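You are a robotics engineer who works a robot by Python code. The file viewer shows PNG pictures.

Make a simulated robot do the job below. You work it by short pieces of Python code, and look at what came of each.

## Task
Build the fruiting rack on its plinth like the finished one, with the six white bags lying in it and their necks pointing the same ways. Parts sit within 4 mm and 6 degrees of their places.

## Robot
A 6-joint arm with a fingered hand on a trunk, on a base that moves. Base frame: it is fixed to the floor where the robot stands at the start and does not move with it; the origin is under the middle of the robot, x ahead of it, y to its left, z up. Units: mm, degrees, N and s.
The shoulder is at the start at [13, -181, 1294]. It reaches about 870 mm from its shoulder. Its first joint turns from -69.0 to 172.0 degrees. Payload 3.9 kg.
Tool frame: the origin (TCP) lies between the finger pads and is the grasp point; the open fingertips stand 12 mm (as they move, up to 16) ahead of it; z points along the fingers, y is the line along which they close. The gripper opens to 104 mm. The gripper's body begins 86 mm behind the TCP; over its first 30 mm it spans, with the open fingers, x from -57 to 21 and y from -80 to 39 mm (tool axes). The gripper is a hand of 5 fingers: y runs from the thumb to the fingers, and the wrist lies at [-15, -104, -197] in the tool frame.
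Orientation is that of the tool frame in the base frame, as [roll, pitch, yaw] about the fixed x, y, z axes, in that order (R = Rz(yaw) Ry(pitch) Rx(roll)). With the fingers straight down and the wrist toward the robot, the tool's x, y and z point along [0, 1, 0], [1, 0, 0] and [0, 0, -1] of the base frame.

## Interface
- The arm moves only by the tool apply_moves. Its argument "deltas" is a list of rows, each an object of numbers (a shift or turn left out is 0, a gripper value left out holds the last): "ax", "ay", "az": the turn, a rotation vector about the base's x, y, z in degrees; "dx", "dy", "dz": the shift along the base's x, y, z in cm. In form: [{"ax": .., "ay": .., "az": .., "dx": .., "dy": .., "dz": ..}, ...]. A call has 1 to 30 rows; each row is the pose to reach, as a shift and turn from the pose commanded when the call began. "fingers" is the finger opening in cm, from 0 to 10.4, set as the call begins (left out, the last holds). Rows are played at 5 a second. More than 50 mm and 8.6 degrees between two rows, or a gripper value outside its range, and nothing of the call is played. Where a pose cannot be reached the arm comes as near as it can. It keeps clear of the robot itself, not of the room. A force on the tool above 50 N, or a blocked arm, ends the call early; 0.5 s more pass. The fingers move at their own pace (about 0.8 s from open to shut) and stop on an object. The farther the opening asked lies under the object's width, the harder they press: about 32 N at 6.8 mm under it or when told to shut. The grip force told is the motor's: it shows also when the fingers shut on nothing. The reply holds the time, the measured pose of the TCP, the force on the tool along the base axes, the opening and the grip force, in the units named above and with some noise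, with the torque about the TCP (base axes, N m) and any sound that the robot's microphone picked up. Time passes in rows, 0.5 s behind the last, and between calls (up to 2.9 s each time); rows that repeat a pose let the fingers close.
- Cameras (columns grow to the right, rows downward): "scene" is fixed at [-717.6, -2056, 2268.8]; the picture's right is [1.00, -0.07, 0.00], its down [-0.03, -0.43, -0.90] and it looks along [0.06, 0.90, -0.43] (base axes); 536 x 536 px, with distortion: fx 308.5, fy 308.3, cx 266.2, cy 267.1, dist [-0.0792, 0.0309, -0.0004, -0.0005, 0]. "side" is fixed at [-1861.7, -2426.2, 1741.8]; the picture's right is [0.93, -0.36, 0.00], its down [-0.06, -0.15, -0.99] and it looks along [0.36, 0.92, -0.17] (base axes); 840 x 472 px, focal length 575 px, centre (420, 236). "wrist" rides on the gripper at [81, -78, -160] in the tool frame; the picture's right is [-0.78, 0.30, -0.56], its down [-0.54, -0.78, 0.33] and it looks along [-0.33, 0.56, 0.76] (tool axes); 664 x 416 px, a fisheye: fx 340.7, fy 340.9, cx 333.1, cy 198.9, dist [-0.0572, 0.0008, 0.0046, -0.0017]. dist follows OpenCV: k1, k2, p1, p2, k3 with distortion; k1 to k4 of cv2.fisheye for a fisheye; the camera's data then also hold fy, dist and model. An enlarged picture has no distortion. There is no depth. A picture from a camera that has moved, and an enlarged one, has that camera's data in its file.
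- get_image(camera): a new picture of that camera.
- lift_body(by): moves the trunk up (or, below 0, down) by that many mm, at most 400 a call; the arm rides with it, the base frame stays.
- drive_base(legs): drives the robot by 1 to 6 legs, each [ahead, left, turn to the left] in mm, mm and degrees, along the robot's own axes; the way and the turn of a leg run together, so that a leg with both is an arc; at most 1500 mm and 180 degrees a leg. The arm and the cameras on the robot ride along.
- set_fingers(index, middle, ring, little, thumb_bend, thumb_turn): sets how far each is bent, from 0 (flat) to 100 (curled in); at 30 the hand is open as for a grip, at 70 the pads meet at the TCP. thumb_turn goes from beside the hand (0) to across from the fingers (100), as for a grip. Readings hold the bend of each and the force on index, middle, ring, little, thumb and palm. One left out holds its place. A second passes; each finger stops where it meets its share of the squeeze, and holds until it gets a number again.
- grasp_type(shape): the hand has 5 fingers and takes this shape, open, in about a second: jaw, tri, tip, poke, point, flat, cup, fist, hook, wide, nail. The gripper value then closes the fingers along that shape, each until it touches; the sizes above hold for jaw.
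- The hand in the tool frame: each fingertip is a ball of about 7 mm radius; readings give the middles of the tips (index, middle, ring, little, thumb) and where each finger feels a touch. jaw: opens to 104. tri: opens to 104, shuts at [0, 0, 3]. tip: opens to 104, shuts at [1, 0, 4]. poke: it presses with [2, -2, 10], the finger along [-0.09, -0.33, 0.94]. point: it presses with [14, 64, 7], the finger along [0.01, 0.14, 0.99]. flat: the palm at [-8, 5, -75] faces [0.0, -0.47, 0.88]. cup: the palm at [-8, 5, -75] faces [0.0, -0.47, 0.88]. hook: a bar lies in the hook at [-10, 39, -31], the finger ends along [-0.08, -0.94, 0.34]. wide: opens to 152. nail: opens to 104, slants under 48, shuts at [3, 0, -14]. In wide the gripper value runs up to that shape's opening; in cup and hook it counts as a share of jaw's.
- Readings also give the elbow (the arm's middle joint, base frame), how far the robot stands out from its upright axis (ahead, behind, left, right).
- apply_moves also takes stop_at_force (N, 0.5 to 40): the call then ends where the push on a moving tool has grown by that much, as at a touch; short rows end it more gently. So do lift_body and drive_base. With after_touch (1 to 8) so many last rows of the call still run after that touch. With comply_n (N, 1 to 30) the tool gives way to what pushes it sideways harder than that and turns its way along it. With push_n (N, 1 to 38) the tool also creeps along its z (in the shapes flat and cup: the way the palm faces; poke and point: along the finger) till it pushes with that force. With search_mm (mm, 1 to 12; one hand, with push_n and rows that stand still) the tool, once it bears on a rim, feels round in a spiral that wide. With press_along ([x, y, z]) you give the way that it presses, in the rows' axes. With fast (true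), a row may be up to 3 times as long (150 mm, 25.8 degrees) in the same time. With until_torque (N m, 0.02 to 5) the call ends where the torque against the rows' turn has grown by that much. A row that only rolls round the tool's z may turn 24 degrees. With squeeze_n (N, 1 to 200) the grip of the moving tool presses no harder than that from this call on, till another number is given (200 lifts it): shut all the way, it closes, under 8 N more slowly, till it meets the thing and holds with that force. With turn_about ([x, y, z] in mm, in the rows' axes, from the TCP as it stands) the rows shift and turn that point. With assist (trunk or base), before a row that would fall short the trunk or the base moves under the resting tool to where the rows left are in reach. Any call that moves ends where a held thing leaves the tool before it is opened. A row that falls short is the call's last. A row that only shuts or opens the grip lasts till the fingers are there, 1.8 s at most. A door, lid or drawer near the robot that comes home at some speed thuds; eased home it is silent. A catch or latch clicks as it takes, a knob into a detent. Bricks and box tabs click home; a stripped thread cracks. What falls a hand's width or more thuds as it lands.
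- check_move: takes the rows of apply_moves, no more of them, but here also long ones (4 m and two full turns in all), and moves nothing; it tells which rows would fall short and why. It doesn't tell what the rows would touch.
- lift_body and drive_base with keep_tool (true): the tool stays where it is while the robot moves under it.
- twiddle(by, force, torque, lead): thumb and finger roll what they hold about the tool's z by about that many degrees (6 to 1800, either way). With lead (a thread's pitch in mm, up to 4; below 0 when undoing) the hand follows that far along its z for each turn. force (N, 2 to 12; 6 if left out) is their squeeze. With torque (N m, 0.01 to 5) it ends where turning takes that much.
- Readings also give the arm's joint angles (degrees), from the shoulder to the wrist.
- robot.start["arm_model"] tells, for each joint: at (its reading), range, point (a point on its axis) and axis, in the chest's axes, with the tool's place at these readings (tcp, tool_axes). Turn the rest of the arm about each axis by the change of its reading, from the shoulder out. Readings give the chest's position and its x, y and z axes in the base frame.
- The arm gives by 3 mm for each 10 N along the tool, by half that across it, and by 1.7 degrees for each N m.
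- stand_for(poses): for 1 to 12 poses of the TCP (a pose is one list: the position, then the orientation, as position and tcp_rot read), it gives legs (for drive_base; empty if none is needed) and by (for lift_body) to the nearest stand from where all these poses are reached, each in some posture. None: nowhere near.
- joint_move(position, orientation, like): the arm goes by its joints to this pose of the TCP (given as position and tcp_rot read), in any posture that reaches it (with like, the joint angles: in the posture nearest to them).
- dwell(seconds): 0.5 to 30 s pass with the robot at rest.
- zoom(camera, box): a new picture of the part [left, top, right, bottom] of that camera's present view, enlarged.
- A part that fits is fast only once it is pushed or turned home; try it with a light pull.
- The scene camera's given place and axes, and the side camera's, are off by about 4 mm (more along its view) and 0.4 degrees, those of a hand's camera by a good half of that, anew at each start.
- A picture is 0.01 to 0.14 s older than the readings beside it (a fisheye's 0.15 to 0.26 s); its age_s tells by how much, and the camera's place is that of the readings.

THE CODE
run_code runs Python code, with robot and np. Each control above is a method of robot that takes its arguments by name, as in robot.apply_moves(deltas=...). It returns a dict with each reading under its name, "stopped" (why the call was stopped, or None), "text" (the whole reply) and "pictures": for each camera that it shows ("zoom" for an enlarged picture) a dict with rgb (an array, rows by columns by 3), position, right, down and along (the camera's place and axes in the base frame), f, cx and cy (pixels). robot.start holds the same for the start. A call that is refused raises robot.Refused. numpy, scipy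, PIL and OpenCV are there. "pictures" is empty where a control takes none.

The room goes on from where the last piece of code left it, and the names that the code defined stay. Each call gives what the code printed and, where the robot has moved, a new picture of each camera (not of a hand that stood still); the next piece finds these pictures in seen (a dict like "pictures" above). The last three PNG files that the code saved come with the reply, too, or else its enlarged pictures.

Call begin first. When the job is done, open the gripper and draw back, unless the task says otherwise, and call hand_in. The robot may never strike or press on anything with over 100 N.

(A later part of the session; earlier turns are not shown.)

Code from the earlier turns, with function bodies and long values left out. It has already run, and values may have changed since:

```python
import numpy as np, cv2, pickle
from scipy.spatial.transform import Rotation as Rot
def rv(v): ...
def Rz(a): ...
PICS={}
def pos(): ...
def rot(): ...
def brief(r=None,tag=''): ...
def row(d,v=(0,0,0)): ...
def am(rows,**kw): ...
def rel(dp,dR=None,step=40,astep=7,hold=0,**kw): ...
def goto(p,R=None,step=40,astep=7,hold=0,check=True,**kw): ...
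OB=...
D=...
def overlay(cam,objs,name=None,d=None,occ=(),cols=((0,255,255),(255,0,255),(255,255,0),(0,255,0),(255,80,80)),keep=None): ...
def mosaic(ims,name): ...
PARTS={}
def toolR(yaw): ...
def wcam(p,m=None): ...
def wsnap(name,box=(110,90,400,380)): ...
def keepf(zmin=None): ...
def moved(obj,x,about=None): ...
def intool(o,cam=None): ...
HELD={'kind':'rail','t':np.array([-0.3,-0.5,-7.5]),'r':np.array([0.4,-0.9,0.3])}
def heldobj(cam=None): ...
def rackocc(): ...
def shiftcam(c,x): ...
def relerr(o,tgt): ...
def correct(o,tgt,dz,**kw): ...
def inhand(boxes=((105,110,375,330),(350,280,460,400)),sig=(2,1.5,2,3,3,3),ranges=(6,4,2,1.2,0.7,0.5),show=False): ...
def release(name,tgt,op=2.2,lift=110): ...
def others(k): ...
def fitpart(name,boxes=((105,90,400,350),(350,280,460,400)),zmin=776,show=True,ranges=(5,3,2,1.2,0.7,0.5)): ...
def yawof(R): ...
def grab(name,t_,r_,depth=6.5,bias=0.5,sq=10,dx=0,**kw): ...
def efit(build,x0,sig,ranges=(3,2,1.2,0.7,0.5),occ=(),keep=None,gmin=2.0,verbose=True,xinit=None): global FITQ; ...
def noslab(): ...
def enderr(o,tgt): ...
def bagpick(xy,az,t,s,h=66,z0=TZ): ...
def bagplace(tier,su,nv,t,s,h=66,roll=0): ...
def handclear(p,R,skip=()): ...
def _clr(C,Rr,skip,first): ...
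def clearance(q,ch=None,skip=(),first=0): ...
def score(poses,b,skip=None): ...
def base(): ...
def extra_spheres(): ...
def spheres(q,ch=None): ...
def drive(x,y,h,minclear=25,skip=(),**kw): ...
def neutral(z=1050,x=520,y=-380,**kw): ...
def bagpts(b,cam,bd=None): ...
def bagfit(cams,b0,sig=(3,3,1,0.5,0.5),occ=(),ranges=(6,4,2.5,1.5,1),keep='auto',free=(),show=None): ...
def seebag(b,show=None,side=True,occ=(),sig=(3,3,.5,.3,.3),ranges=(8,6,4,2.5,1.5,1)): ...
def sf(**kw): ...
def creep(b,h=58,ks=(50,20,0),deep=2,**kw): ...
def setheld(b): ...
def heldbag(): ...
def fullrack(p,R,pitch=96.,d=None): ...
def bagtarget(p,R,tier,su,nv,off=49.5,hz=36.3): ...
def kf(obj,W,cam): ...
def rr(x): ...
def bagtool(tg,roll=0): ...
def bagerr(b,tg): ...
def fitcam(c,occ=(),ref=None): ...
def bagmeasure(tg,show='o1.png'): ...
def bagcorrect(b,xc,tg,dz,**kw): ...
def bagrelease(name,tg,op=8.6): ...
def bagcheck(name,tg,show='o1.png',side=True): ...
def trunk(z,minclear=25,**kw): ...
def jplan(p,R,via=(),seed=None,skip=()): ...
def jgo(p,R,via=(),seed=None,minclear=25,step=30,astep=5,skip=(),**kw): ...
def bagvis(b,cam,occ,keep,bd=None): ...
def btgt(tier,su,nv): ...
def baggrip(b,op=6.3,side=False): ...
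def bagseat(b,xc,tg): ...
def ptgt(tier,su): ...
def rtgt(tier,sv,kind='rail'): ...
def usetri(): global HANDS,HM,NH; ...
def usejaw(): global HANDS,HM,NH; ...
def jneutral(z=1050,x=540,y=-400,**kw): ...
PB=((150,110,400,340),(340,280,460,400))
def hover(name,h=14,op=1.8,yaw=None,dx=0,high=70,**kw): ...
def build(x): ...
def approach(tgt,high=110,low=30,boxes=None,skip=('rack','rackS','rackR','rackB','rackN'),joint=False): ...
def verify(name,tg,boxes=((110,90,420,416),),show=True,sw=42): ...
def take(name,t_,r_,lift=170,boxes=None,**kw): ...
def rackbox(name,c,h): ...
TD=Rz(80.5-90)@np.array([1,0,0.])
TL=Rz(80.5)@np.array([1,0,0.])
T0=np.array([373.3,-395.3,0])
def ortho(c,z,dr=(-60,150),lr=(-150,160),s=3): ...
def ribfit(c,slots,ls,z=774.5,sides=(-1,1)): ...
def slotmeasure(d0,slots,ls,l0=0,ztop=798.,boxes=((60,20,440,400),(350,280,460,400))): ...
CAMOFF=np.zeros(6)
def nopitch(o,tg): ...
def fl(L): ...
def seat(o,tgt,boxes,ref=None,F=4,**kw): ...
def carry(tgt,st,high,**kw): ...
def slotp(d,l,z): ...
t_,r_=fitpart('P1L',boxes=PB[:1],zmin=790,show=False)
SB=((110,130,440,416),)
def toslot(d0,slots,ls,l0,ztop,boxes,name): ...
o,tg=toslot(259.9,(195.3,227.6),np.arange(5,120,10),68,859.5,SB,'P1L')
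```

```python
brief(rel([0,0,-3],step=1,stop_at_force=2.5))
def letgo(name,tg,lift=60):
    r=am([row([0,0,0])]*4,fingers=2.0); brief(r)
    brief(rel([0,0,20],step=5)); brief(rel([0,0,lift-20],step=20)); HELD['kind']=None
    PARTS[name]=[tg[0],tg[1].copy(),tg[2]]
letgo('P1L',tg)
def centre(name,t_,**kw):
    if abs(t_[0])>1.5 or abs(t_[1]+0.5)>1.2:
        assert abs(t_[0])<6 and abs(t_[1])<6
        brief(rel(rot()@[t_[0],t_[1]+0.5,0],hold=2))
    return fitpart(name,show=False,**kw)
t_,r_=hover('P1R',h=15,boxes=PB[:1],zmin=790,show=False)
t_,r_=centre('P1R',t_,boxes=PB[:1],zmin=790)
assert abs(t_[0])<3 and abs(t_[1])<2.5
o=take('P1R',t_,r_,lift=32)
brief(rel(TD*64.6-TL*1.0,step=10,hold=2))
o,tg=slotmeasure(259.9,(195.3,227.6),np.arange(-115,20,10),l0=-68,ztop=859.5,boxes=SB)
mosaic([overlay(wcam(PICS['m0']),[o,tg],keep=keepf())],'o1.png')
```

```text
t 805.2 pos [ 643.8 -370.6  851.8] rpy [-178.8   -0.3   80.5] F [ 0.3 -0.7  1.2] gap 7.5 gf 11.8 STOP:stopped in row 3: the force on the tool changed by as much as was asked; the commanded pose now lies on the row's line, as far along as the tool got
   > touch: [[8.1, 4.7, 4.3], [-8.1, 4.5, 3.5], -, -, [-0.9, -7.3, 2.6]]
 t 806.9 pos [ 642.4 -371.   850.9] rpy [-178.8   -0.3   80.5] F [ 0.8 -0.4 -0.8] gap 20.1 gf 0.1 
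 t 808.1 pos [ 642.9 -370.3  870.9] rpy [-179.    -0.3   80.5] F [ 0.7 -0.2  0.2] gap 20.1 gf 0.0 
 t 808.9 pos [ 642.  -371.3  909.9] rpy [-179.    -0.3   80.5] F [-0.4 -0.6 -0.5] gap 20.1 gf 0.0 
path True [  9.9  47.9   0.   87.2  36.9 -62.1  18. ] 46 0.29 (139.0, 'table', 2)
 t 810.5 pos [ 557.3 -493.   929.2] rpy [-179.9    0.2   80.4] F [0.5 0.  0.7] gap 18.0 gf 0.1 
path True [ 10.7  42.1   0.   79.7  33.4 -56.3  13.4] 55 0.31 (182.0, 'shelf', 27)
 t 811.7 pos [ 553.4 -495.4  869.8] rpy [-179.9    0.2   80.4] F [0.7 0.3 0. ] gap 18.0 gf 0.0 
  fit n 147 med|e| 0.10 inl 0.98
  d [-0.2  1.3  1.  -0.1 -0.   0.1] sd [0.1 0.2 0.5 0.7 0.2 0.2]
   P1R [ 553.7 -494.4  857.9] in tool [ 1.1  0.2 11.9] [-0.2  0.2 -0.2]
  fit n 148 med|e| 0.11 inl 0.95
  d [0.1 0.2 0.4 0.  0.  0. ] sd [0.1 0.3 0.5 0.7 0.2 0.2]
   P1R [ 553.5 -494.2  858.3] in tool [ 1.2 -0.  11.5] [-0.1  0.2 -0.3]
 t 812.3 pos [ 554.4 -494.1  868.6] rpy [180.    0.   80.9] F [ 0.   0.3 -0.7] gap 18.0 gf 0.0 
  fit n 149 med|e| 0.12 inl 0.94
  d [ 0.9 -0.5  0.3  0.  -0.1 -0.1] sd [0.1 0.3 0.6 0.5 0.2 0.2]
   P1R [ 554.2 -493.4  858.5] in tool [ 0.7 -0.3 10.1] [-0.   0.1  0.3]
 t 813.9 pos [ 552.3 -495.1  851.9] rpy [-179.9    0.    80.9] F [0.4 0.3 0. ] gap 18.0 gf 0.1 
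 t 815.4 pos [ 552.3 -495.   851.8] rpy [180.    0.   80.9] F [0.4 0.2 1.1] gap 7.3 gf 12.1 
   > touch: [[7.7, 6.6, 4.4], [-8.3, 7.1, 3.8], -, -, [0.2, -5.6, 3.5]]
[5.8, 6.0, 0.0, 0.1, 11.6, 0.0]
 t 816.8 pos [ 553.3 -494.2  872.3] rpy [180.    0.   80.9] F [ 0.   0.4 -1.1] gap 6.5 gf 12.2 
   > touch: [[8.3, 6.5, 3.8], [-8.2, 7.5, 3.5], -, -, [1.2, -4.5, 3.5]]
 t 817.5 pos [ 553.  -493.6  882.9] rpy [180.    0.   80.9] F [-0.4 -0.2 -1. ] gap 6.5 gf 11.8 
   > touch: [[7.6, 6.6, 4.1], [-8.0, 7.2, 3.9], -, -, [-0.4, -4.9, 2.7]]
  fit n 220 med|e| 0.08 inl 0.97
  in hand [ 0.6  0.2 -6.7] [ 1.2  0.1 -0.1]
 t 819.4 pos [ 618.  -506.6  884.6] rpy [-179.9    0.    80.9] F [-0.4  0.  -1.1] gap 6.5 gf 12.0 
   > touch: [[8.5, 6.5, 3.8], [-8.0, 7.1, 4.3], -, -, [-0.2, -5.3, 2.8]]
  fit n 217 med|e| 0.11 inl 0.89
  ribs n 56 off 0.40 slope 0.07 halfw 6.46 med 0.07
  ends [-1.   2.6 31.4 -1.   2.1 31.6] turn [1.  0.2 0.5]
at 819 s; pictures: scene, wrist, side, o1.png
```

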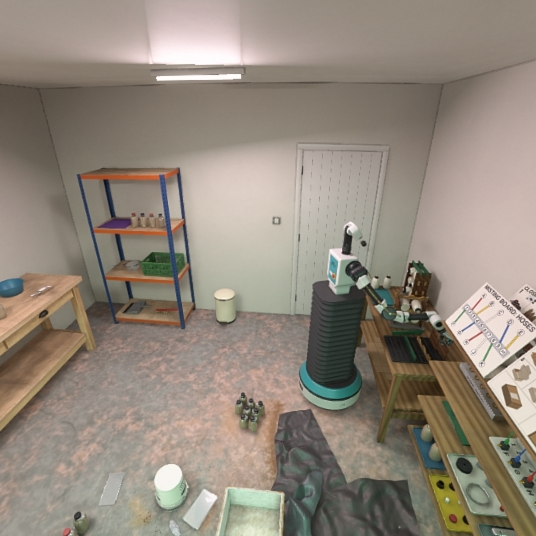

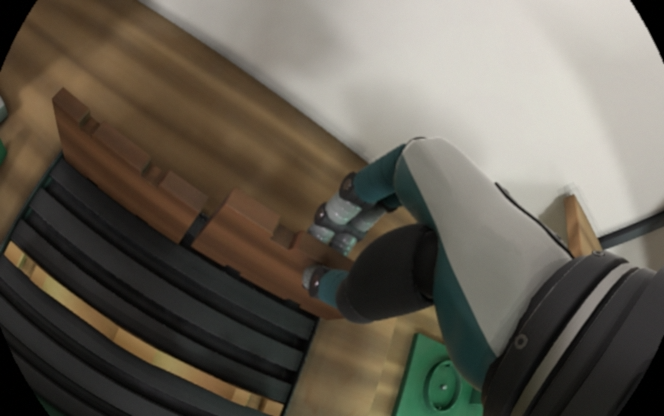

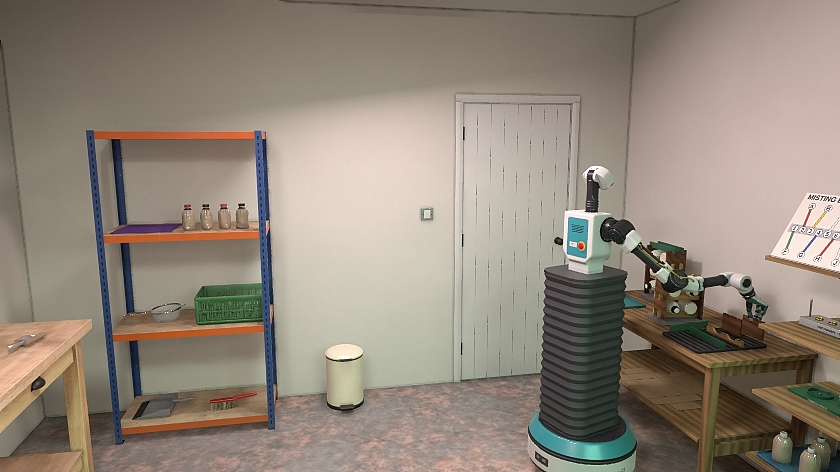

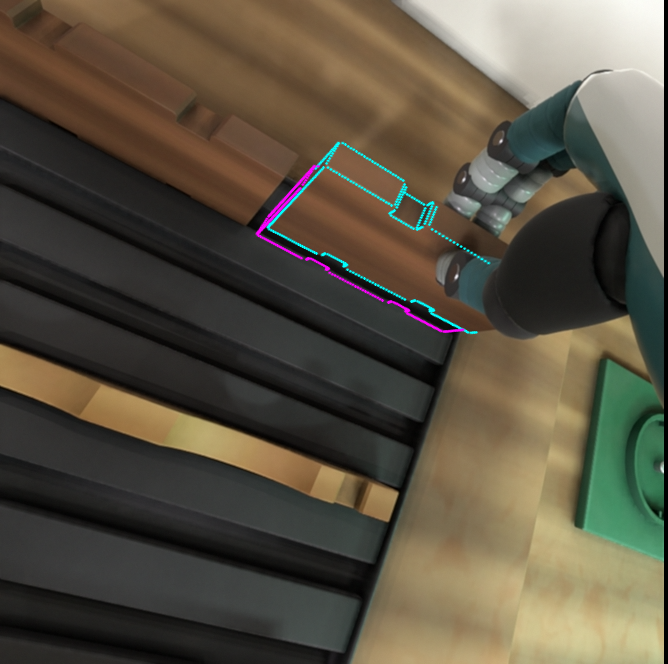

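```python
o,tg=toslot(259.9,(195.3,227.6),np.arange(-115,20,10),-66.5,859.5,SB,'P1R')
if enderr(o,tg)[:,2].max()<2.5:
    brief(rel([0,0,-3],step=1,stop_at_force=2.5)); letgo('P1R',tg,lift=70)
    OB['panels']=(slotp(259.9,0,820),-9.5,[8,135,42])
```

```text
fit n 217 med|e| 0.11 inl 0.90
  ribs n 56 off 0.40 slope 0.07 halfw 6.46 med 0.07
  ends [-2.5  2.6 31.4 -2.5  2.1 31.6] turn [1.  0.2 0.5]
 t 821.0 pos [ 619.1 -504.1  869.1] rpy [179.3  -0.2  80.4] F [-0.1  0.1 -1.5] gap 5.7 gf 12.0 
   > touch: [[8.2, 5.9, 4.1], [-8.4, 6.0, 4.3], -, -, [-0.4, -6.0, 2.9]]
  fit n 218 med|e| 0.08 inl 0.90
  ribs n 56 off -0.62 slope 0.08 halfw 6.50 med 0.06
  ends [ 0.7 -0.4 16.2  0.7 -0.4 16.1] turn [ 0.2 -0.1  0. ]
 t 823.2 pos [ 619.8 -504.7  860.2] rpy [179.3  -0.1  80.4] F [-1.6 -0.5  0.5] gap 5.6 gf 12.2 STOP:stopped in row 9: the force on the tool changed by as much as was asked; the commanded pose now lies on the row's line, as far along as the tool got
   > touch: [[7.0, 6.7, 3.9], [-8.2, 6.2, 3.9], -, -, [-0.4, -6.1, 3.2]]
  fit n 220 med|e| 0.09 inl 0.90
  ribs n 56 off -0.03 slope -0.01 halfw 6.50 med 0.08
  ends [ 0.  -1.4  7.5  0.1 -3.   7.4] turn [-1.2 -0.1  1.6]
 t 826.2 pos [ 618.7 -503.3  859.6] rpy [179.3  -0.1  80.4] F [ 0.  -0.1  0.5] gap 5.6 gf 12.1 
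   > touch: [[7.9, 6.4, 3.6], [-8.1, 5.5, 4.3], -, -, [-1.0, -6.2, 3.1]]
  fit n 219 med|e| 0.09 inl 0.90
  ribs n 56 off -1.03 slope 0.01 halfw 6.47 med 0.12
  ends [ 1.2 -1.4  7.   1.2 -3.   6.9] turn [-1.5 -0.1  1.6]
 t 827.4 pos [ 618.6 -504.   860. ] rpy [179.3  -0.1  80.5] F [ 0.4 -0.1  1.4] gap 5.7 gf 11.7 STOP:stopped in row 3: the force on the tool changed by as much as was asked; the commanded pose now lies on the row's line, as far along as the tool got
   > touch: [[8.3, 6.1, 3.8], [-9.2, 6.9, 4.0], -, -, [-0.2, -6.1, 3.0]]
  fit n 218 med|e| 0.09 inl 0.89
  ribs n 56 off -0.99 slope -0.13 halfw 6.51 med 0.09
  ends [ 0.6 -1.4  7.5  0.6 -2.7  7.4] turn [-1.5 -0.1  1.3]
at 827 s; pictures: scene, wrist, side, o1.png
```

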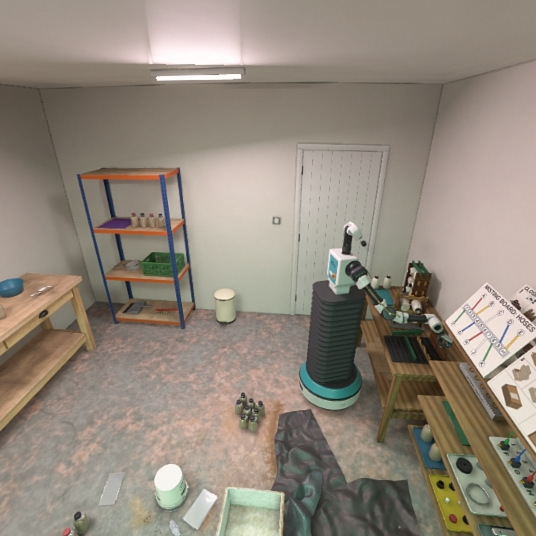

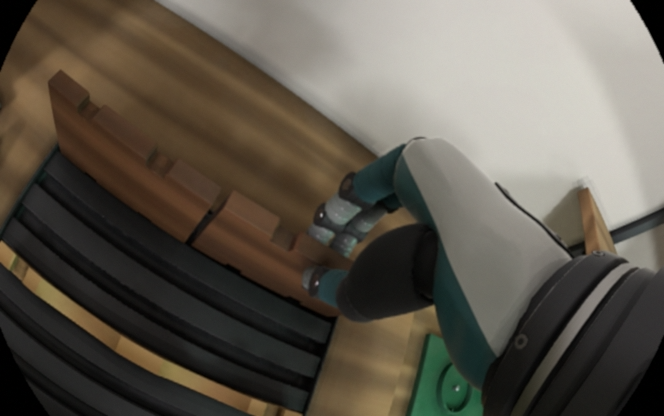

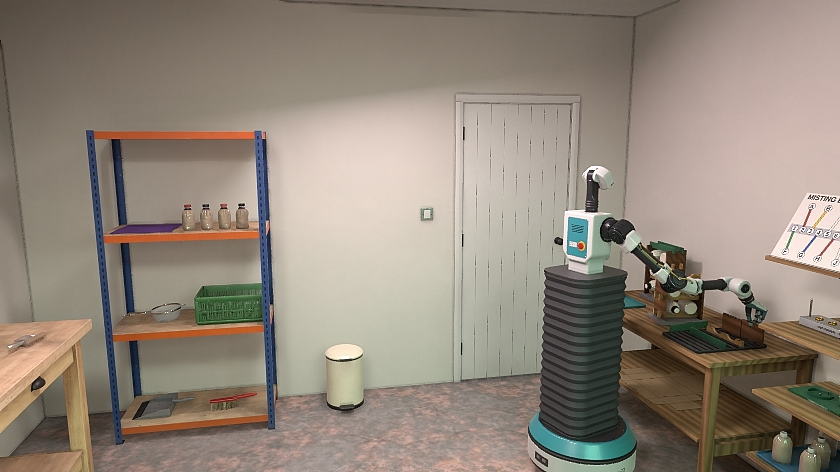

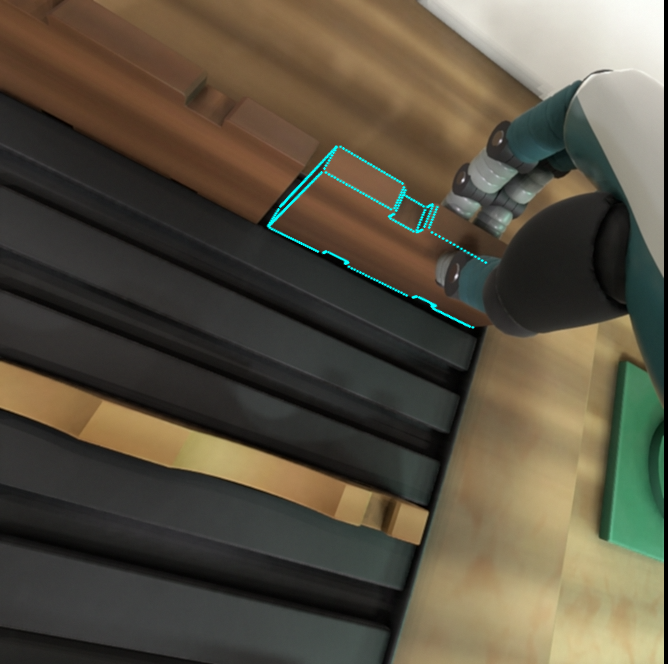

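```python
ms=lambda: slotmeasure(259.9,(195.3,227.6),np.arange(-115,20,10),l0=-66.5,ztop=859.5,boxes=SB)
brief(rel([0,0,4],step=2))
for attempt in range(3):
    o,tg=ms()
    for it in range(4):
        e=enderr(o,tg)
        if np.abs(e[:,1]).max()<0.55 and abs(e[0,0])<1.5 and abs(relerr(o,tg)[1][2])<0.5: break
        correct(o,tg,11,step=2,astep=0.6,stop_at_force=3,hold=1); o,tg=ms()
    e=enderr(o,tg); r=rel([0,0,-e[:,2].mean()-3],step=1.5,stop_at_force=2.5); brief(r); o,tg=ms()
    if enderr(o,tg)[:,2].max()<2.5: break
    brief(rel([0,0,4],step=2))
mosaic([overlay(wcam(PICS['m0']),[o],keep=keepf())],'o1.png')
if enderr(o,tg)[:,2].max()<2.5:
    letgo('P1R',tg,lift=70)
    OB['panels']=(slotp(259.9,0,820),-9.5,[8,135,42])
```

```text
t 828.3 pos [ 618.4 -502.   862.8] rpy [179.3  -0.1  80.4] F [-0.1 -0.1 -0.4] gap 5.6 gf 11.9 
   > touch: [[7.7, 6.3, 4.4], [-8.5, 6.3, 4.3], -, -, [0.5, -5.8, 3.1]]
  fit n 220 med|e| 0.09 inl 0.90
  ribs n 56 off -1.39 slope 0.01 halfw 6.50 med 0.09
  ends [ 2.6 -2.1  9.9  2.6 -2.3  9.9] turn [-1.6 -0.1  0.2]
 t 829.3 pos [ 619.9 -505.6  864.2] rpy [-179.3   -0.2   80.5] F [-0.2  0.6 -1.2] gap 5.6 gf 11.9 
   > touch: [[7.4, 5.7, 3.5], [-8.2, 5.7, 4.0], -, -, [-0.5, -5.7, 3.2]]
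  fit n 218 med|e| 0.08 inl 0.90
  ribs n 56 off 0.03 slope -0.15 halfw 6.46 med 0.10
  ends [-0.6 -0.7 11.3 -0.6 -0.8 11.1] turn [-0.2 -0.2  0.1]
 t 829.8 pos [ 618.5 -505.9  864.6] rpy [-179.4   -0.2   80.5] F [ 0.5  0.1 -0.6] gap 5.6 gf 11.4 
   > touch: [[8.3, 5.5, 4.0], [-9.0, 6.4, 3.5], -, -, [-0.2, -6.8, 3.3]]
  fit n 218 med|e| 0.08 inl 0.89
  ribs n 56 off -1.07 slope -0.19 halfw 6.47 med 0.08
  ends [-1.  -0.6 11.7 -1.  -0.8 11.5] turn [-0.4 -0.2  0.1]
 t 830.5 pos [ 618.5 -503.   862.7] rpy [-178.8    0.4   79.9] F [-0.5  0.5 -1.4] gap 5.2 gf 12.4 
   > touch: [[8.1, 6.2, 4.5], [-8.7, 5.4, 3.8], -, -, [-1.2, -6.5, 2.6]]
  fit n 216 med|e| 0.09 inl 0.90
  ribs n 56 off -1.51 slope -0.05 halfw 6.42 med 0.18
  ends [ 0.9  0.1  9.7  0.9  0.4 10.1] turn [ 0.3  0.4 -0.3]
 t 832.1 pos [ 619.6 -504.2  860.5] rpy [-178.7    0.4   79.9] F [-0.5  0.4  0.7] gap 5.2 gf 11.8 STOP:stopped in row 6: the force on the tool changed by as much as was asked; the commanded pose now lies on the row's line, as far along as the tool got
   > touch: [[7.6, 6.5, 4.5], [-9.6, 6.4, 3.9], -, -, [-1.3, -5.9, 3.3]]
  fit n 220 med|e| 0.08 inl 0.86
  ribs n 56 off -0.14 slope -0.01 halfw 6.48 med 0.06
  ends [0.3 1.9 8.  0.3 1.4 7.9] turn [ 1.5 -0.1  0.5]
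 t 832.8 pos [ 618.  -503.   863.6] rpy [-178.8    0.4   79.9] F [ 0.2  0.4 -0.4] gap 5.2 gf 12.1 
   > touch: [[8.4, 6.1, 4.2], [-9.1, 5.9, 4.3], -, -, [-0.5, -6.6, 3.0]]
  fit n 217 med|e| 0.10 inl 0.84
  ribs n 56 off -1.05 slope 0.04 halfw 6.49 med 0.08
  ends [ 1.9  2.4 11.3  1.9  1.7 10.7] turn [ 1.2 -0.6  0.7]
 t 833.8 pos [ 618.4 -504.   864.3] rpy [-179.7    0.8   79.2] F [-0.3 -0.4 -0.5] gap 5.2 gf 11.9 
   > touch: [[8.2, 5.4, 3.9], [-8.6, 5.8, 3.9], -, -, [-1.3, -6.7, 2.9]]
  fit n 219 med|e| 0.10 inl 0.89
  ribs n 56 off -0.14 slope 0.17 halfw 6.48 med 0.07
  ends [ 0.4  1.  11.7  0.4  1.  11.5] turn [ 0.2 -0.2  0. ]
 t 834.4 pos [ 619.9 -505.6  862.8] rpy [179.8   1.2  79.2] F [-0.7  0.1 -1.3] gap 5.2 gf 11.6 
   > touch: [[8.8, 6.9, 4.2], [-8.9, 7.0, 4.0], -, -, [-0.5, -6.3, 2.6]]
  fit n 219 med|e| 0.08 inl 0.92
  ribs n 56 off 0.30 slope -0.06 halfw 6.45 med 0.12
  ends [-1.2 -0.1  9.7 -1.2 -1.1  9.7] turn [-0.1  0.1  1. ]
 t 835.4 pos [ 617.8 -503.8  864.5] rpy [179.9   1.1  78.2] F [ 0.2 -0.3 -1. ] gap 5.2 gf 11.4 
   > touch: [[9.3, 5.4, 4.0], [-8.9, 6.8, 4.2], -, -, [0.4, -5.9, 2.9]]
  fit n 221 med|e| 0.07 inl 0.88
  ribs n 56 off -0.95 slope 0.49 halfw 6.48 med 0.05
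  ends [ 0.6  0.6 11.4  0.6  0.1 11.3] turn [ 0.1 -0.1  0.5]
 t 836.0 pos [ 617.9 -504.   863.3] rpy [-179.9    1.2   77.8] F [ 0.7 -0.6 -0.5] gap 5.2 gf 12.2 
   > touch: [[8.6, 6.4, 3.5], [-8.9, 8.0, 4.1], -, -, [-0.3, -6.7, 3.1]]
  fit n 222 med|e| 0.08 inl 0.88
  ribs n 56 off -0.70 slope 0.62 halfw 6.44 med 0.13
  ends [ 0.2  0.7 10.3  0.2  0.6 10.3] turn [0.2 0.  0.2]
 t 837.6 pos [ 619.4 -503.1  860.2] rpy [-179.9    1.2   77.8] F [-0.3  0.2  0.7] gap 5.2 gf 12.3 STOP:stopped in row 6: the force on the tool changed by as much as was asked; the commanded pose now lies on the row's line, as far along as the tool got
   > touch: [[8.3, 6.4, 4.0], [-8.9, 6.7, 3.9], -, -, [-0.3, -5.8, 2.5]]
  fit n 218 med|e| 0.11 inl 0.89
  ribs n 56 off -1.01 slope -0.11 halfw 6.48 med 0.11
  ends [ 1.7 -0.4  7.7  1.7  0.7  7.7] turn [ 0.7  0.  -1.1]
 t 838.4 pos [ 618.5 -504.   862.6] rpy [-180.     1.1   77.8] F [ 0.   0.1 -0.6] gap 5.8 gf 12.1 
   > touch: [[8.0, 6.3, 4.1], [-8.7, 5.5, 4.1], -, -, [-0.5, -6.3, 3.4]]
  fit n 215 med|e| 0.12 inl 0.91
  ribs n 56 off -1.12 slope -0.10 halfw 6.44 med 0.11
  ends [ 0.6 -0.6  9.8  0.6  0.6  9.9] turn [ 0.1  0.1 -1.2]
 t 839.5 pos [ 618.1 -505.7  865.6] rpy [179.7   1.1  78.9] F [ 0.1 -0.3 -0.2] gap 5.5 gf 11.4 
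   > touch: [[8.5, 5.6, 4.0], [-9.2, 6.3, 2.9], -, -, [0.4, -6.4, 3.2]]
  fit n 172 med|e| 0.24 inl 0.63
  ribs n 56 off -1.30 slope -0.27 halfw 6.48 med 0.09
  ends [ 3.5  2.  15.1  3.6  0.2 12.6] turn [ 1.5 -2.5  1.9]
 t 841.0 pos [ 617.1 -504.7  862.9] rpy [178.1   3.5  76.8] F [-0.2 -0.2 -1.1] gap 5.4 gf 12.0 
   > touch: [[7.7, 6.1, 4.6], [-6.8, 5.9, 3.6], -, -, [-0.4, -6.0, 3.5]]
  fit n 192 med|e| 0.15 inl 0.73
  ribs n 56 off -0.06 slope 0.64 halfw 6.48 med 0.09
  ends [ 2.9  1.9 11.3  2.9  1.5  9.9] turn [-0.4 -1.4  0.4]
 t 842.0 pos [ 619.3 -505.4  862.4] rpy [178.1   5.   76.7] F [ 0.4 -0.6 -2.3] gap 5.2 gf 12.1 
   > touch: [[8.1, 6.4, 4.3], [-7.6, 6.3, 3.6], -, -, [-0.6, -6.5, 3.1]]
  fit n 172 med|e| 0.24 inl 0.67
  ribs n 56 off -0.43 slope 0.14 halfw 6.49 med 0.12
  ends [ 2.7  0.9 11.1  2.8 -1.1  9.7] turn [ 1.  -1.5  2. ]
 t 843.5 pos [ 615.6 -506.5  863.6] rpy [177.1   6.3  74.5] F [ 0.7 -0.5  0.2] gap 5.2 gf 12.3 
   > touch: [[8.1, 5.4, 4.3], [-8.6, 5.8, 3.9], -, -, [0.2, -5.9, 2.3]]
  fit n 183 med|e| 0.18 inl 0.69
  ribs n 56 off -1.93 slope 0.10 halfw 6.46 med 0.16
  ends [ 0.8  2.  11.8  0.8  1.8 10.7] turn [ 0.9 -1.1  0.3]
 t 844.8 pos [ 617.7 -507.9  863.2] rpy [177.1   6.2  74.5] F [ 0.1  0.  -0.1] gap 5.2 gf 11.5 STOP:stopped in row 4: the force on the tool changed by as much as was asked; the commanded pose now lies on the row's line, as far along as the tool got
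   > touch: [[7.9, 4.4, 4.2], [-8.5, 6.1, 3.6], -, -, [-1.7, -6.1, 3.3]]
  fit n 177 med|e| 0.17 inl 0.71
  ribs n 56 off -1.06 slope -0.06 halfw 6.53 med 0.07
  ends [ 0.7  1.8 12.1  0.8  1.4 10.1] turn [ 1.8 -2.1  0.5]
 t 845.6 pos [ 617.  -507.2  866.2] rpy [177.1   6.3  74.5] F [-0.5  0.  -0.9] gap 5.4 gf 11.8 
   > touch: [[8.1, 6.0, 3.8], [-7.6, 5.1, 4.4], -, -, [0.2, -5.7, 3.3]]
at 846 s; pictures: scene, wrist, side, o1.png
```

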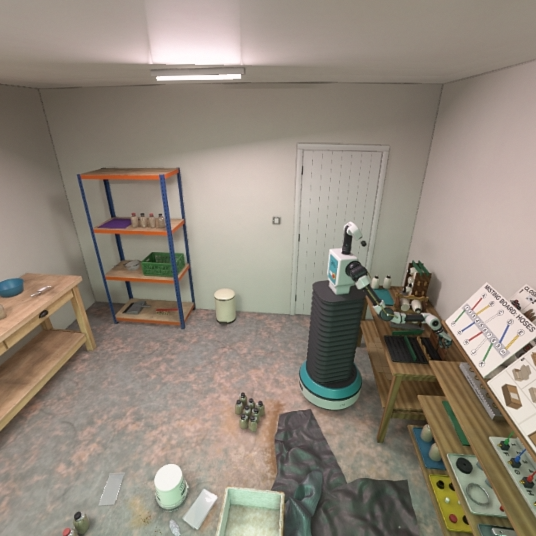

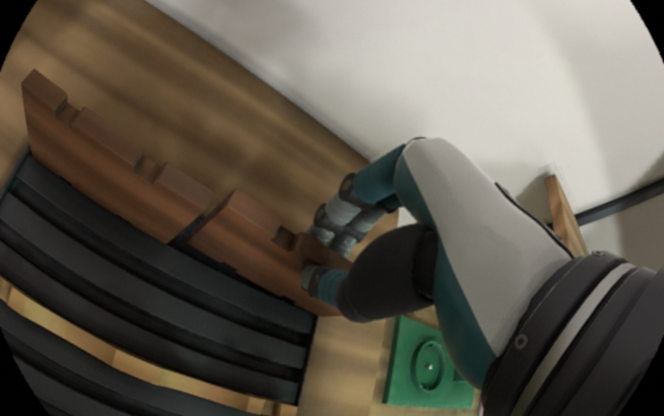

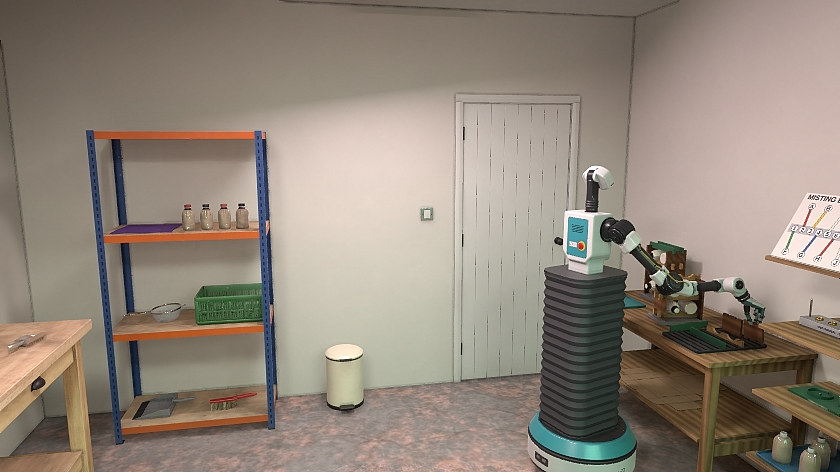

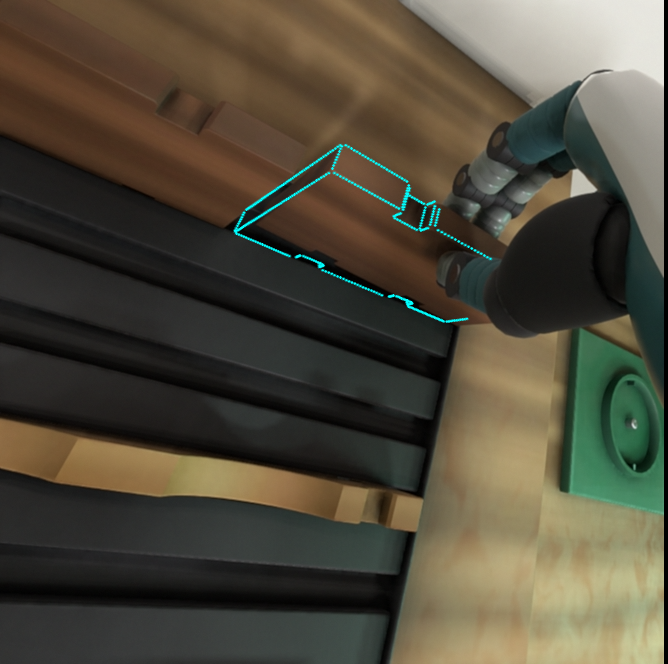

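```python
brief(rel([0,0,10]-TL*2,step=3))
r=goto(slotp(259.9,-72,896),toolR(80.5),step=4,astep=1.2,hold=2,stop_at_force=4); brief(r)
HELD['t']=np.array([0.6,0.,-6.7]); HELD['r']=np.zeros(3)
o=inhand(boxes=((160,170,400,390),),show=True,ranges=(8,6,4,2,1.2,0.7,0.5))
print((o[1]-T0)@TD,(o[1]-T0)@TL,o[1][2],Rot.from_matrix(Rz(-80.5)@o[2]).as_rotvec(degrees=True))
```

```text
t 846.7 pos [ 616.7 -508.8  876.8] rpy [177.1   6.3  74.5] F [-0.1  0.  -0.9] gap 5.4 gf 12.0 
   > touch: [[7.8, 6.4, 3.2], [-8.3, 5.7, 3.8], -, -, [0.2, -5.4, 2.4]]
 t 848.9 pos [ 618.4 -507.9  895.4] rpy [-179.7    0.3   80.6] F [ 0.2  0.2 -0.1] gap 5.4 gf 11.6 
   > touch: [[7.7, 6.1, 4.4], [-8.3, 6.5, 4.4], -, -, [0.5, -6.3, 2.6]]
  fit n 221 med|e| 0.07 inl 0.98
  in hand [ 0.2 -1.2 -6.6] [-0.3  0.7 -0.9]
259.1852794268439 -70.35008810078321 901.9572421483871 [ 0.  -0.4  1. ]
at 849 s; pictures: scene, wrist, side, o1.png
```

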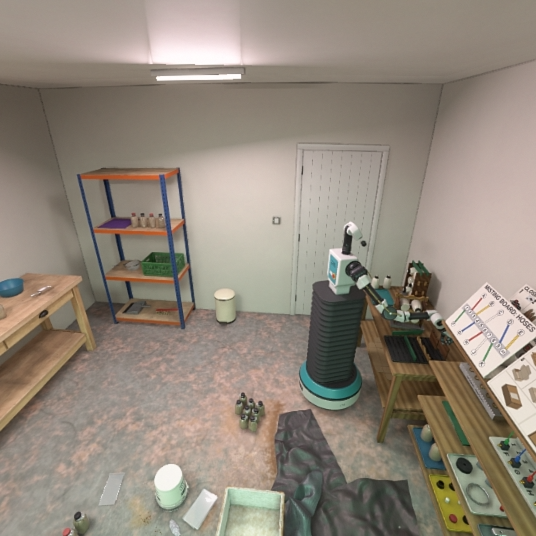

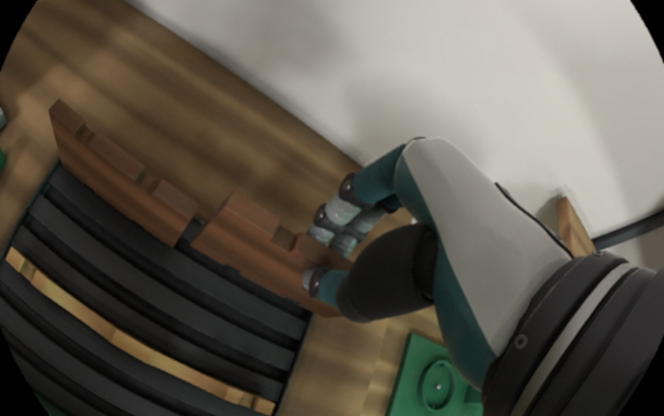

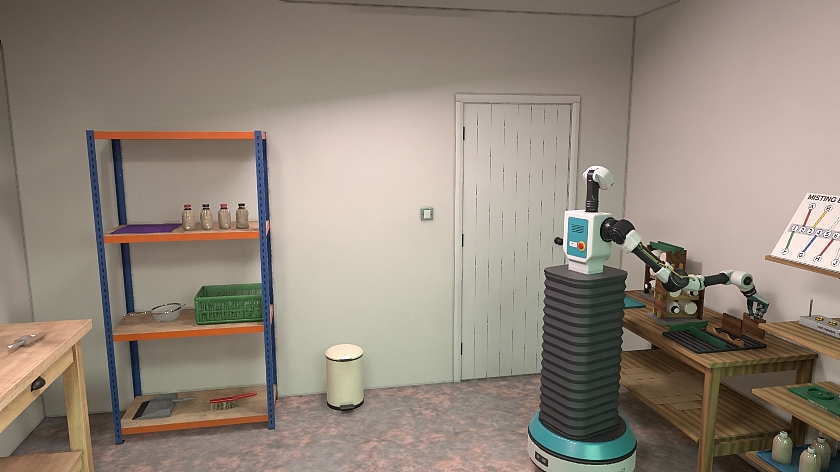

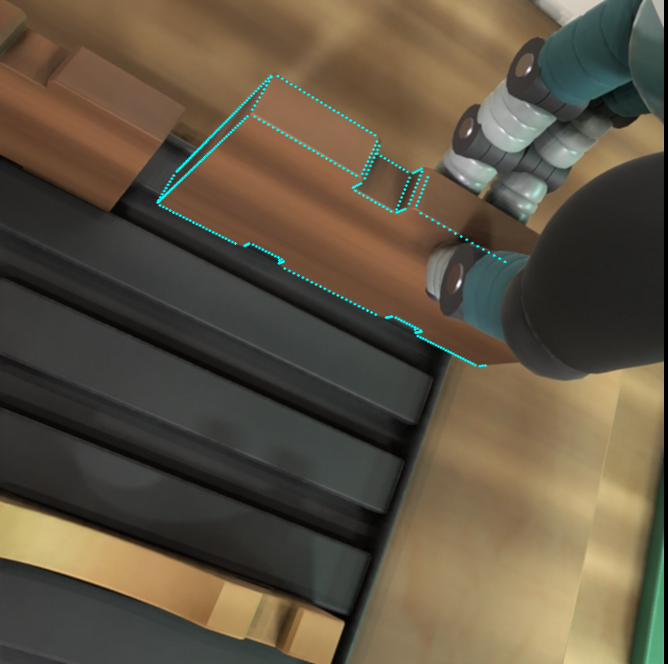

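```python
def slotmeasure(d0,slots,ls,l0=0,ztop=798.,boxes=((60,20,440,400),(350,280,460,400))):
    cams=[wsnap('m%d'%i,b) for i,b in enumerate(boxes)]; h0=heldobj()
    x,sd=efit(lambda x:(cams,[moved(h0,x)],D),np.zeros(6),(0.7,1.5,1,2,1,2),keep=keepf(),ranges=(2,1.5,1.2,0.7,0.5)); o=moved(h0,x); HELD['t'],HELD['r']=intool(o)
    x=ribfit(cams[0],slots,ls); tg=(o[0],T0+TD*(d0+x[0]+x[1]*l0/100)+TL*l0+[0,0,ztop],Rz(80.5-np.degrees(x[1]/100)))
    print('  ends',np.round(enderr(o,tg).ravel(),2),'turn',relerr(o,tg)[1]); return o,tg
ms=lambda: slotmeasure(259.9,(195.3,227.6),np.arange(-115,20,10),l0=-67.8,ztop=859.5,boxes=SB)
def tilted(tg,th,short):
    Rt=rv(TL*th)@tg[2]; B=tg[1]-[0,0,93.7]-TD*short; return (tg[0],B+Rt[:,2]*93.7,Rt)
o,tg=ms(); correct(o,tilted(tg,6,2.5),22,step=4,astep=1,stop_at_force=4)
o,tg=ms(); correct(o,tilted(tg,6,2.5),13,step=3,astep=1,stop_at_force=4)
o,tg=ms()
mosaic([overlay(wcam(PICS['m0']),[o],keep=keepf())],'o1.png')
```

```text
fit n 221 med|e| 0.12 inl 0.89
  ribs n 56 off -1.50 slope -0.05 halfw 6.44 med 0.08
  ends [-1.8 -0.2 42.5 -1.8 -1.1 42. ] turn [-0.  -0.4  0.9]
 t 850.9 pos [ 624.4 -507.9  874.3] rpy [-173.9    0.7   79.7] F [ 0.5  0.9 -1.3] gap 5.4 gf 12.1 
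   > touch: [[8.1, 6.2, 3.7], [-8.6, 5.7, 4.1], -, -, [0.0, -7.2, 4.0]]
  fit n 215 med|e| 0.10 inl 0.93
  ribs n 56 off -0.71 slope -0.14 halfw 6.31 med 0.26
  ends [-1.3  2.4 21.8 -1.3  2.4 21.6] turn [ 6.1 -0.2 -0. ]
 t 852.8 pos [ 624.2 -507.   865.4] rpy [-173.9    0.7   79.6] F [-0.4  0.1 -0.1] gap 5.4 gf 11.9 
   > touch: [[8.2, 5.4, 4.6], [-8.8, 6.6, 4.1], -, -, [0.2, -6.4, 2.7]]
  fit n 216 med|e| 0.11 inl 0.92
  ribs n 56 off -1.48 slope 0.27 halfw 6.28 med 0.29
  ends [-0.4  1.6 12.9 -0.4  1.4 12.7] turn [ 6.  -0.2  0.2]
at 853 s; pictures: scene, wrist, side, o1.png
```

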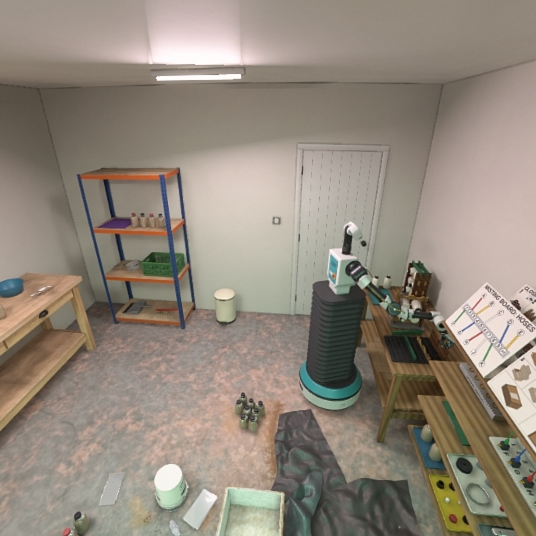

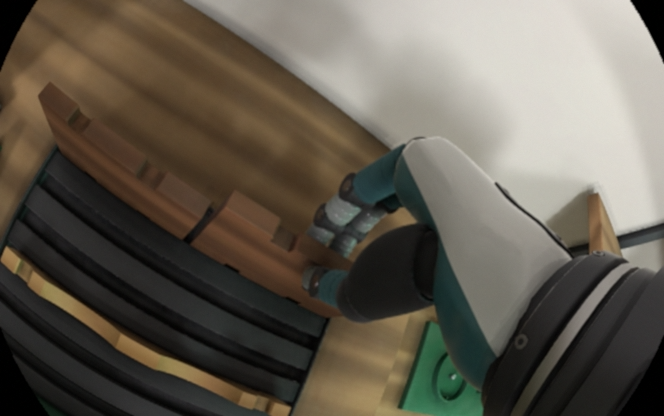

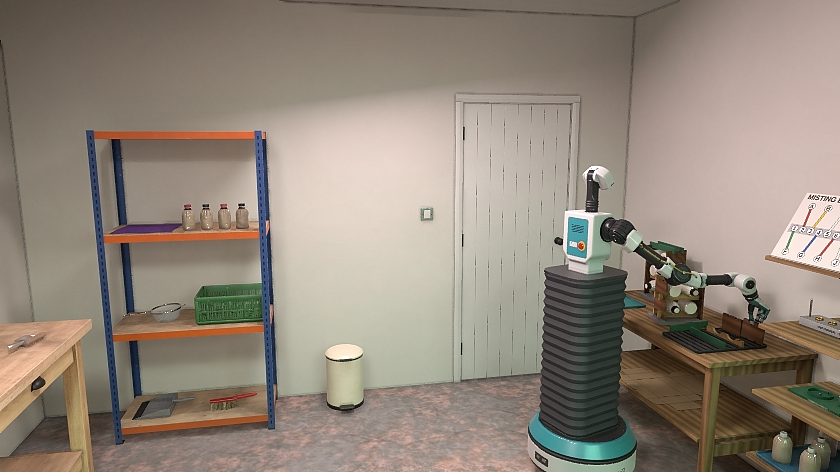

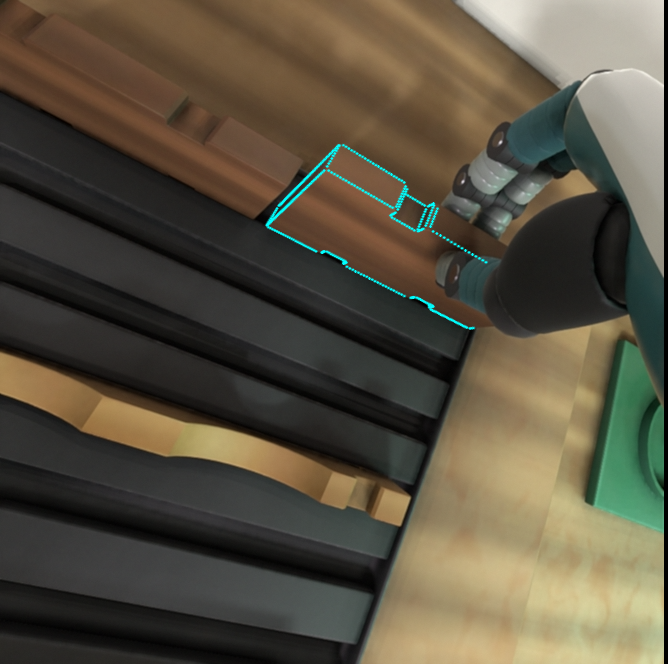

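```python
r=rel([0,0,-8],step=1,stop_at_force=1.8); brief(r); o,tg=ms()
rows=[row(TD*d) for d in(0.5,1,1.5,2,2.5,3,3.5,4,4.5,5,5,5)]
r=am(rows,push_n=1.2,press_along=[0,0,-1]); brief(r); o,tg=ms()
mosaic([overlay(wcam(PICS['m0']),[o],keep=keepf())],'o1.png')
```

```text
t 855.1 pos [ 624.9 -505.4  859.3] rpy [-173.8    0.6   79.8] F [ 0.3 -0.3 -0.4] gap 5.4 gf 11.5 STOP:stopped in row 8: the force on the tool changed by as much as was asked; the commanded pose now lies on the row's line, as far along as the tool got
   > touch: [[8.2, 6.1, 4.3], [-8.8, 6.4, 3.2], -, -, [0.4, -6.5, 3.8]]
  fit n 219 med|e| 0.07 inl 0.94
  ribs n 56 off -0.34 slope -0.10 halfw 6.30 med 0.27
  ends [1.4 2.6 6.8 1.4 2.5 6.5] turn [ 6.  -0.3  0.2]
 t 857.8 pos [ 630.8 -508.2  857.1] rpy [-173.9    0.7   79.7] F [ 1.   0.1 -0.3] gap 5.4 gf 12.5 
   > touch: [[8.2, 6.1, 3.5], [-9.2, 5.6, 4.5], -, -, [-0.5, -6.0, 2.9]]
  fit n 217 med|e| 0.11 inl 0.93
  ribs n 56 off 1.50 slope 0.06 halfw 6.26 med 0.34
  ends [-0.5 -0.6  4.8 -0.5 -0.7  4.6] turn [ 6.9 -0.2  0.1]
at 858 s; pictures: scene, wrist, side, o1.png
```

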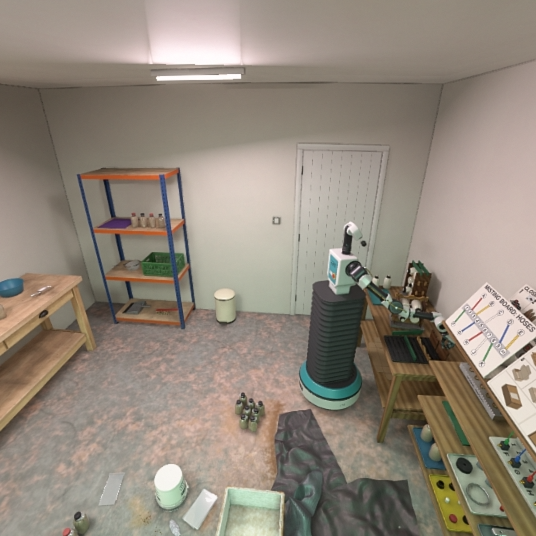

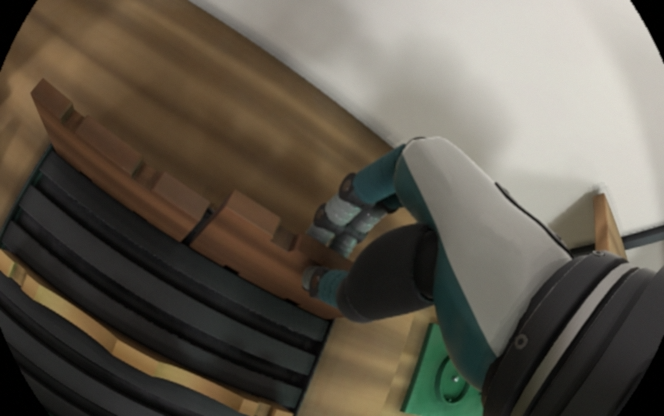

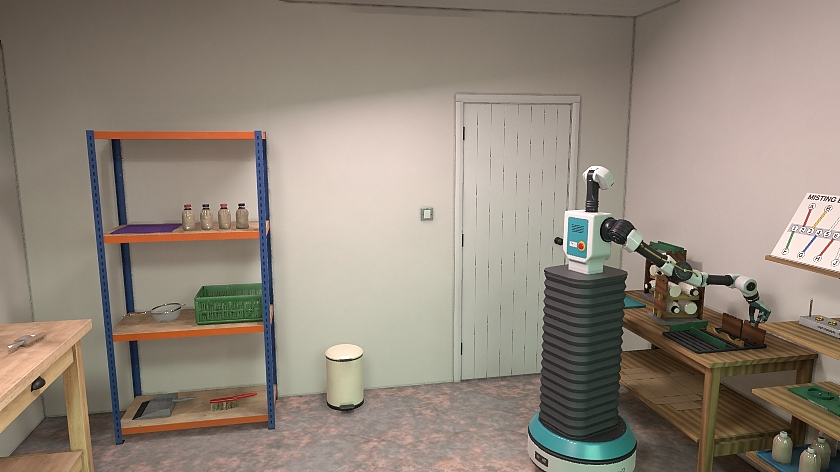

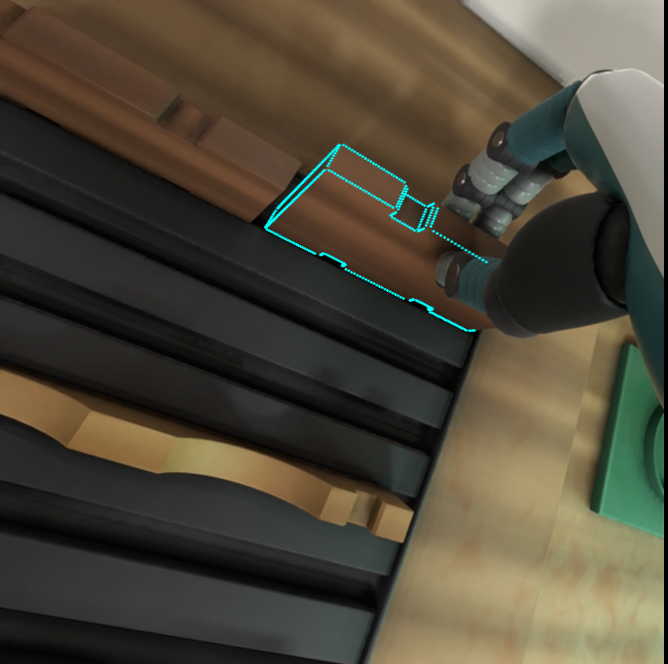

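```python
Bp=o[1]-o[2][:,2]*93.7-pos(); rows=[]
for f in np.linspace(1/7,1,7):
    Rr=rv(-TL*6.5*f); rows.append(row(Bp-Rr@Bp+[0,0,-2.0*f],-TL*6.5*f))
r=am(rows,stop_at_force=3); brief(r); o,tg=ms()
r=rel([0,0,-enderr(o,tg)[:,2].mean()-3],step=1.2,stop_at_force=2.5); brief(r); o,tg=ms()
mosaic([overlay(wcam(PICS['m0']),[o],keep=keepf())],'o1.png')
if enderr(o,tg)[:,2].max()<2.0 and abs(relerr(o,tg)[1][0])<2.5:
    letgo('P1R',tg,lift=70)
    OB['panels']=(slotp(259.9,0,820),-9.5,[8,135,42])
```

```text
t 859.6 pos [ 620.  -505.3  855.8] rpy [179.8   0.5  79.6] F [ 0.   0.3 -1.1] gap 5.4 gf 12.0 
   > touch: [[8.1, 6.3, 4.0], [-8.5, 5.6, 4.0], -, -, [-0.8, -6.3, 2.7]]
  fit n 222 med|e| 0.19 inl 0.80
  ribs n 56 off -0.91 slope -0.02 halfw 6.45 med 0.14
  ends [ 0.3 -1.3  2.4  0.3 -0.8  2.4] turn [ 0.1 -0.  -0.6]
 t 861.5 pos [ 620.4 -506.2  852.6] rpy [179.8   0.5  79.6] F [0.9 0.  0.5] gap 5.4 gf 12.1 STOP:stopped in row 5: the force on the tool changed by as much as was asked; the commanded pose now lies on the row's line, as far along as the tool got
   > touch: [[7.3, 6.4, 3.5], [-9.1, 5.6, 3.9], -, -, [-0.9, -5.6, 3.3]]
  fit n 220 med|e| 0.12 inl 0.86
  ribs n 56 off 0.65 slope -0.02 halfw 6.49 med 0.07
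  ends [-0.6 -0.9 -0.4 -0.6 -0.9 -0.4] turn [-0.3 -0.   0. ]
 t 863.3 pos [ 620.4 -506.   852.2] rpy [179.8   0.5  79.6] F [-0.1 -0.7  0.3] gap 20.2 gf 0.0 
 t 864.6 pos [ 619.3 -505.   872.6] rpy [179.7   0.5  79.6] F [0.2 0.5 0.6] gap 20.2 gf 0.0 
 t 865.9 pos [ 618.9 -504.   919.8] rpy [179.8   0.5  79.6] F [-0.4 -0.2 -0.6] gap 20.2 gf 0.1
at 866 s; pictures: scene, wrist, side, o1.png
```

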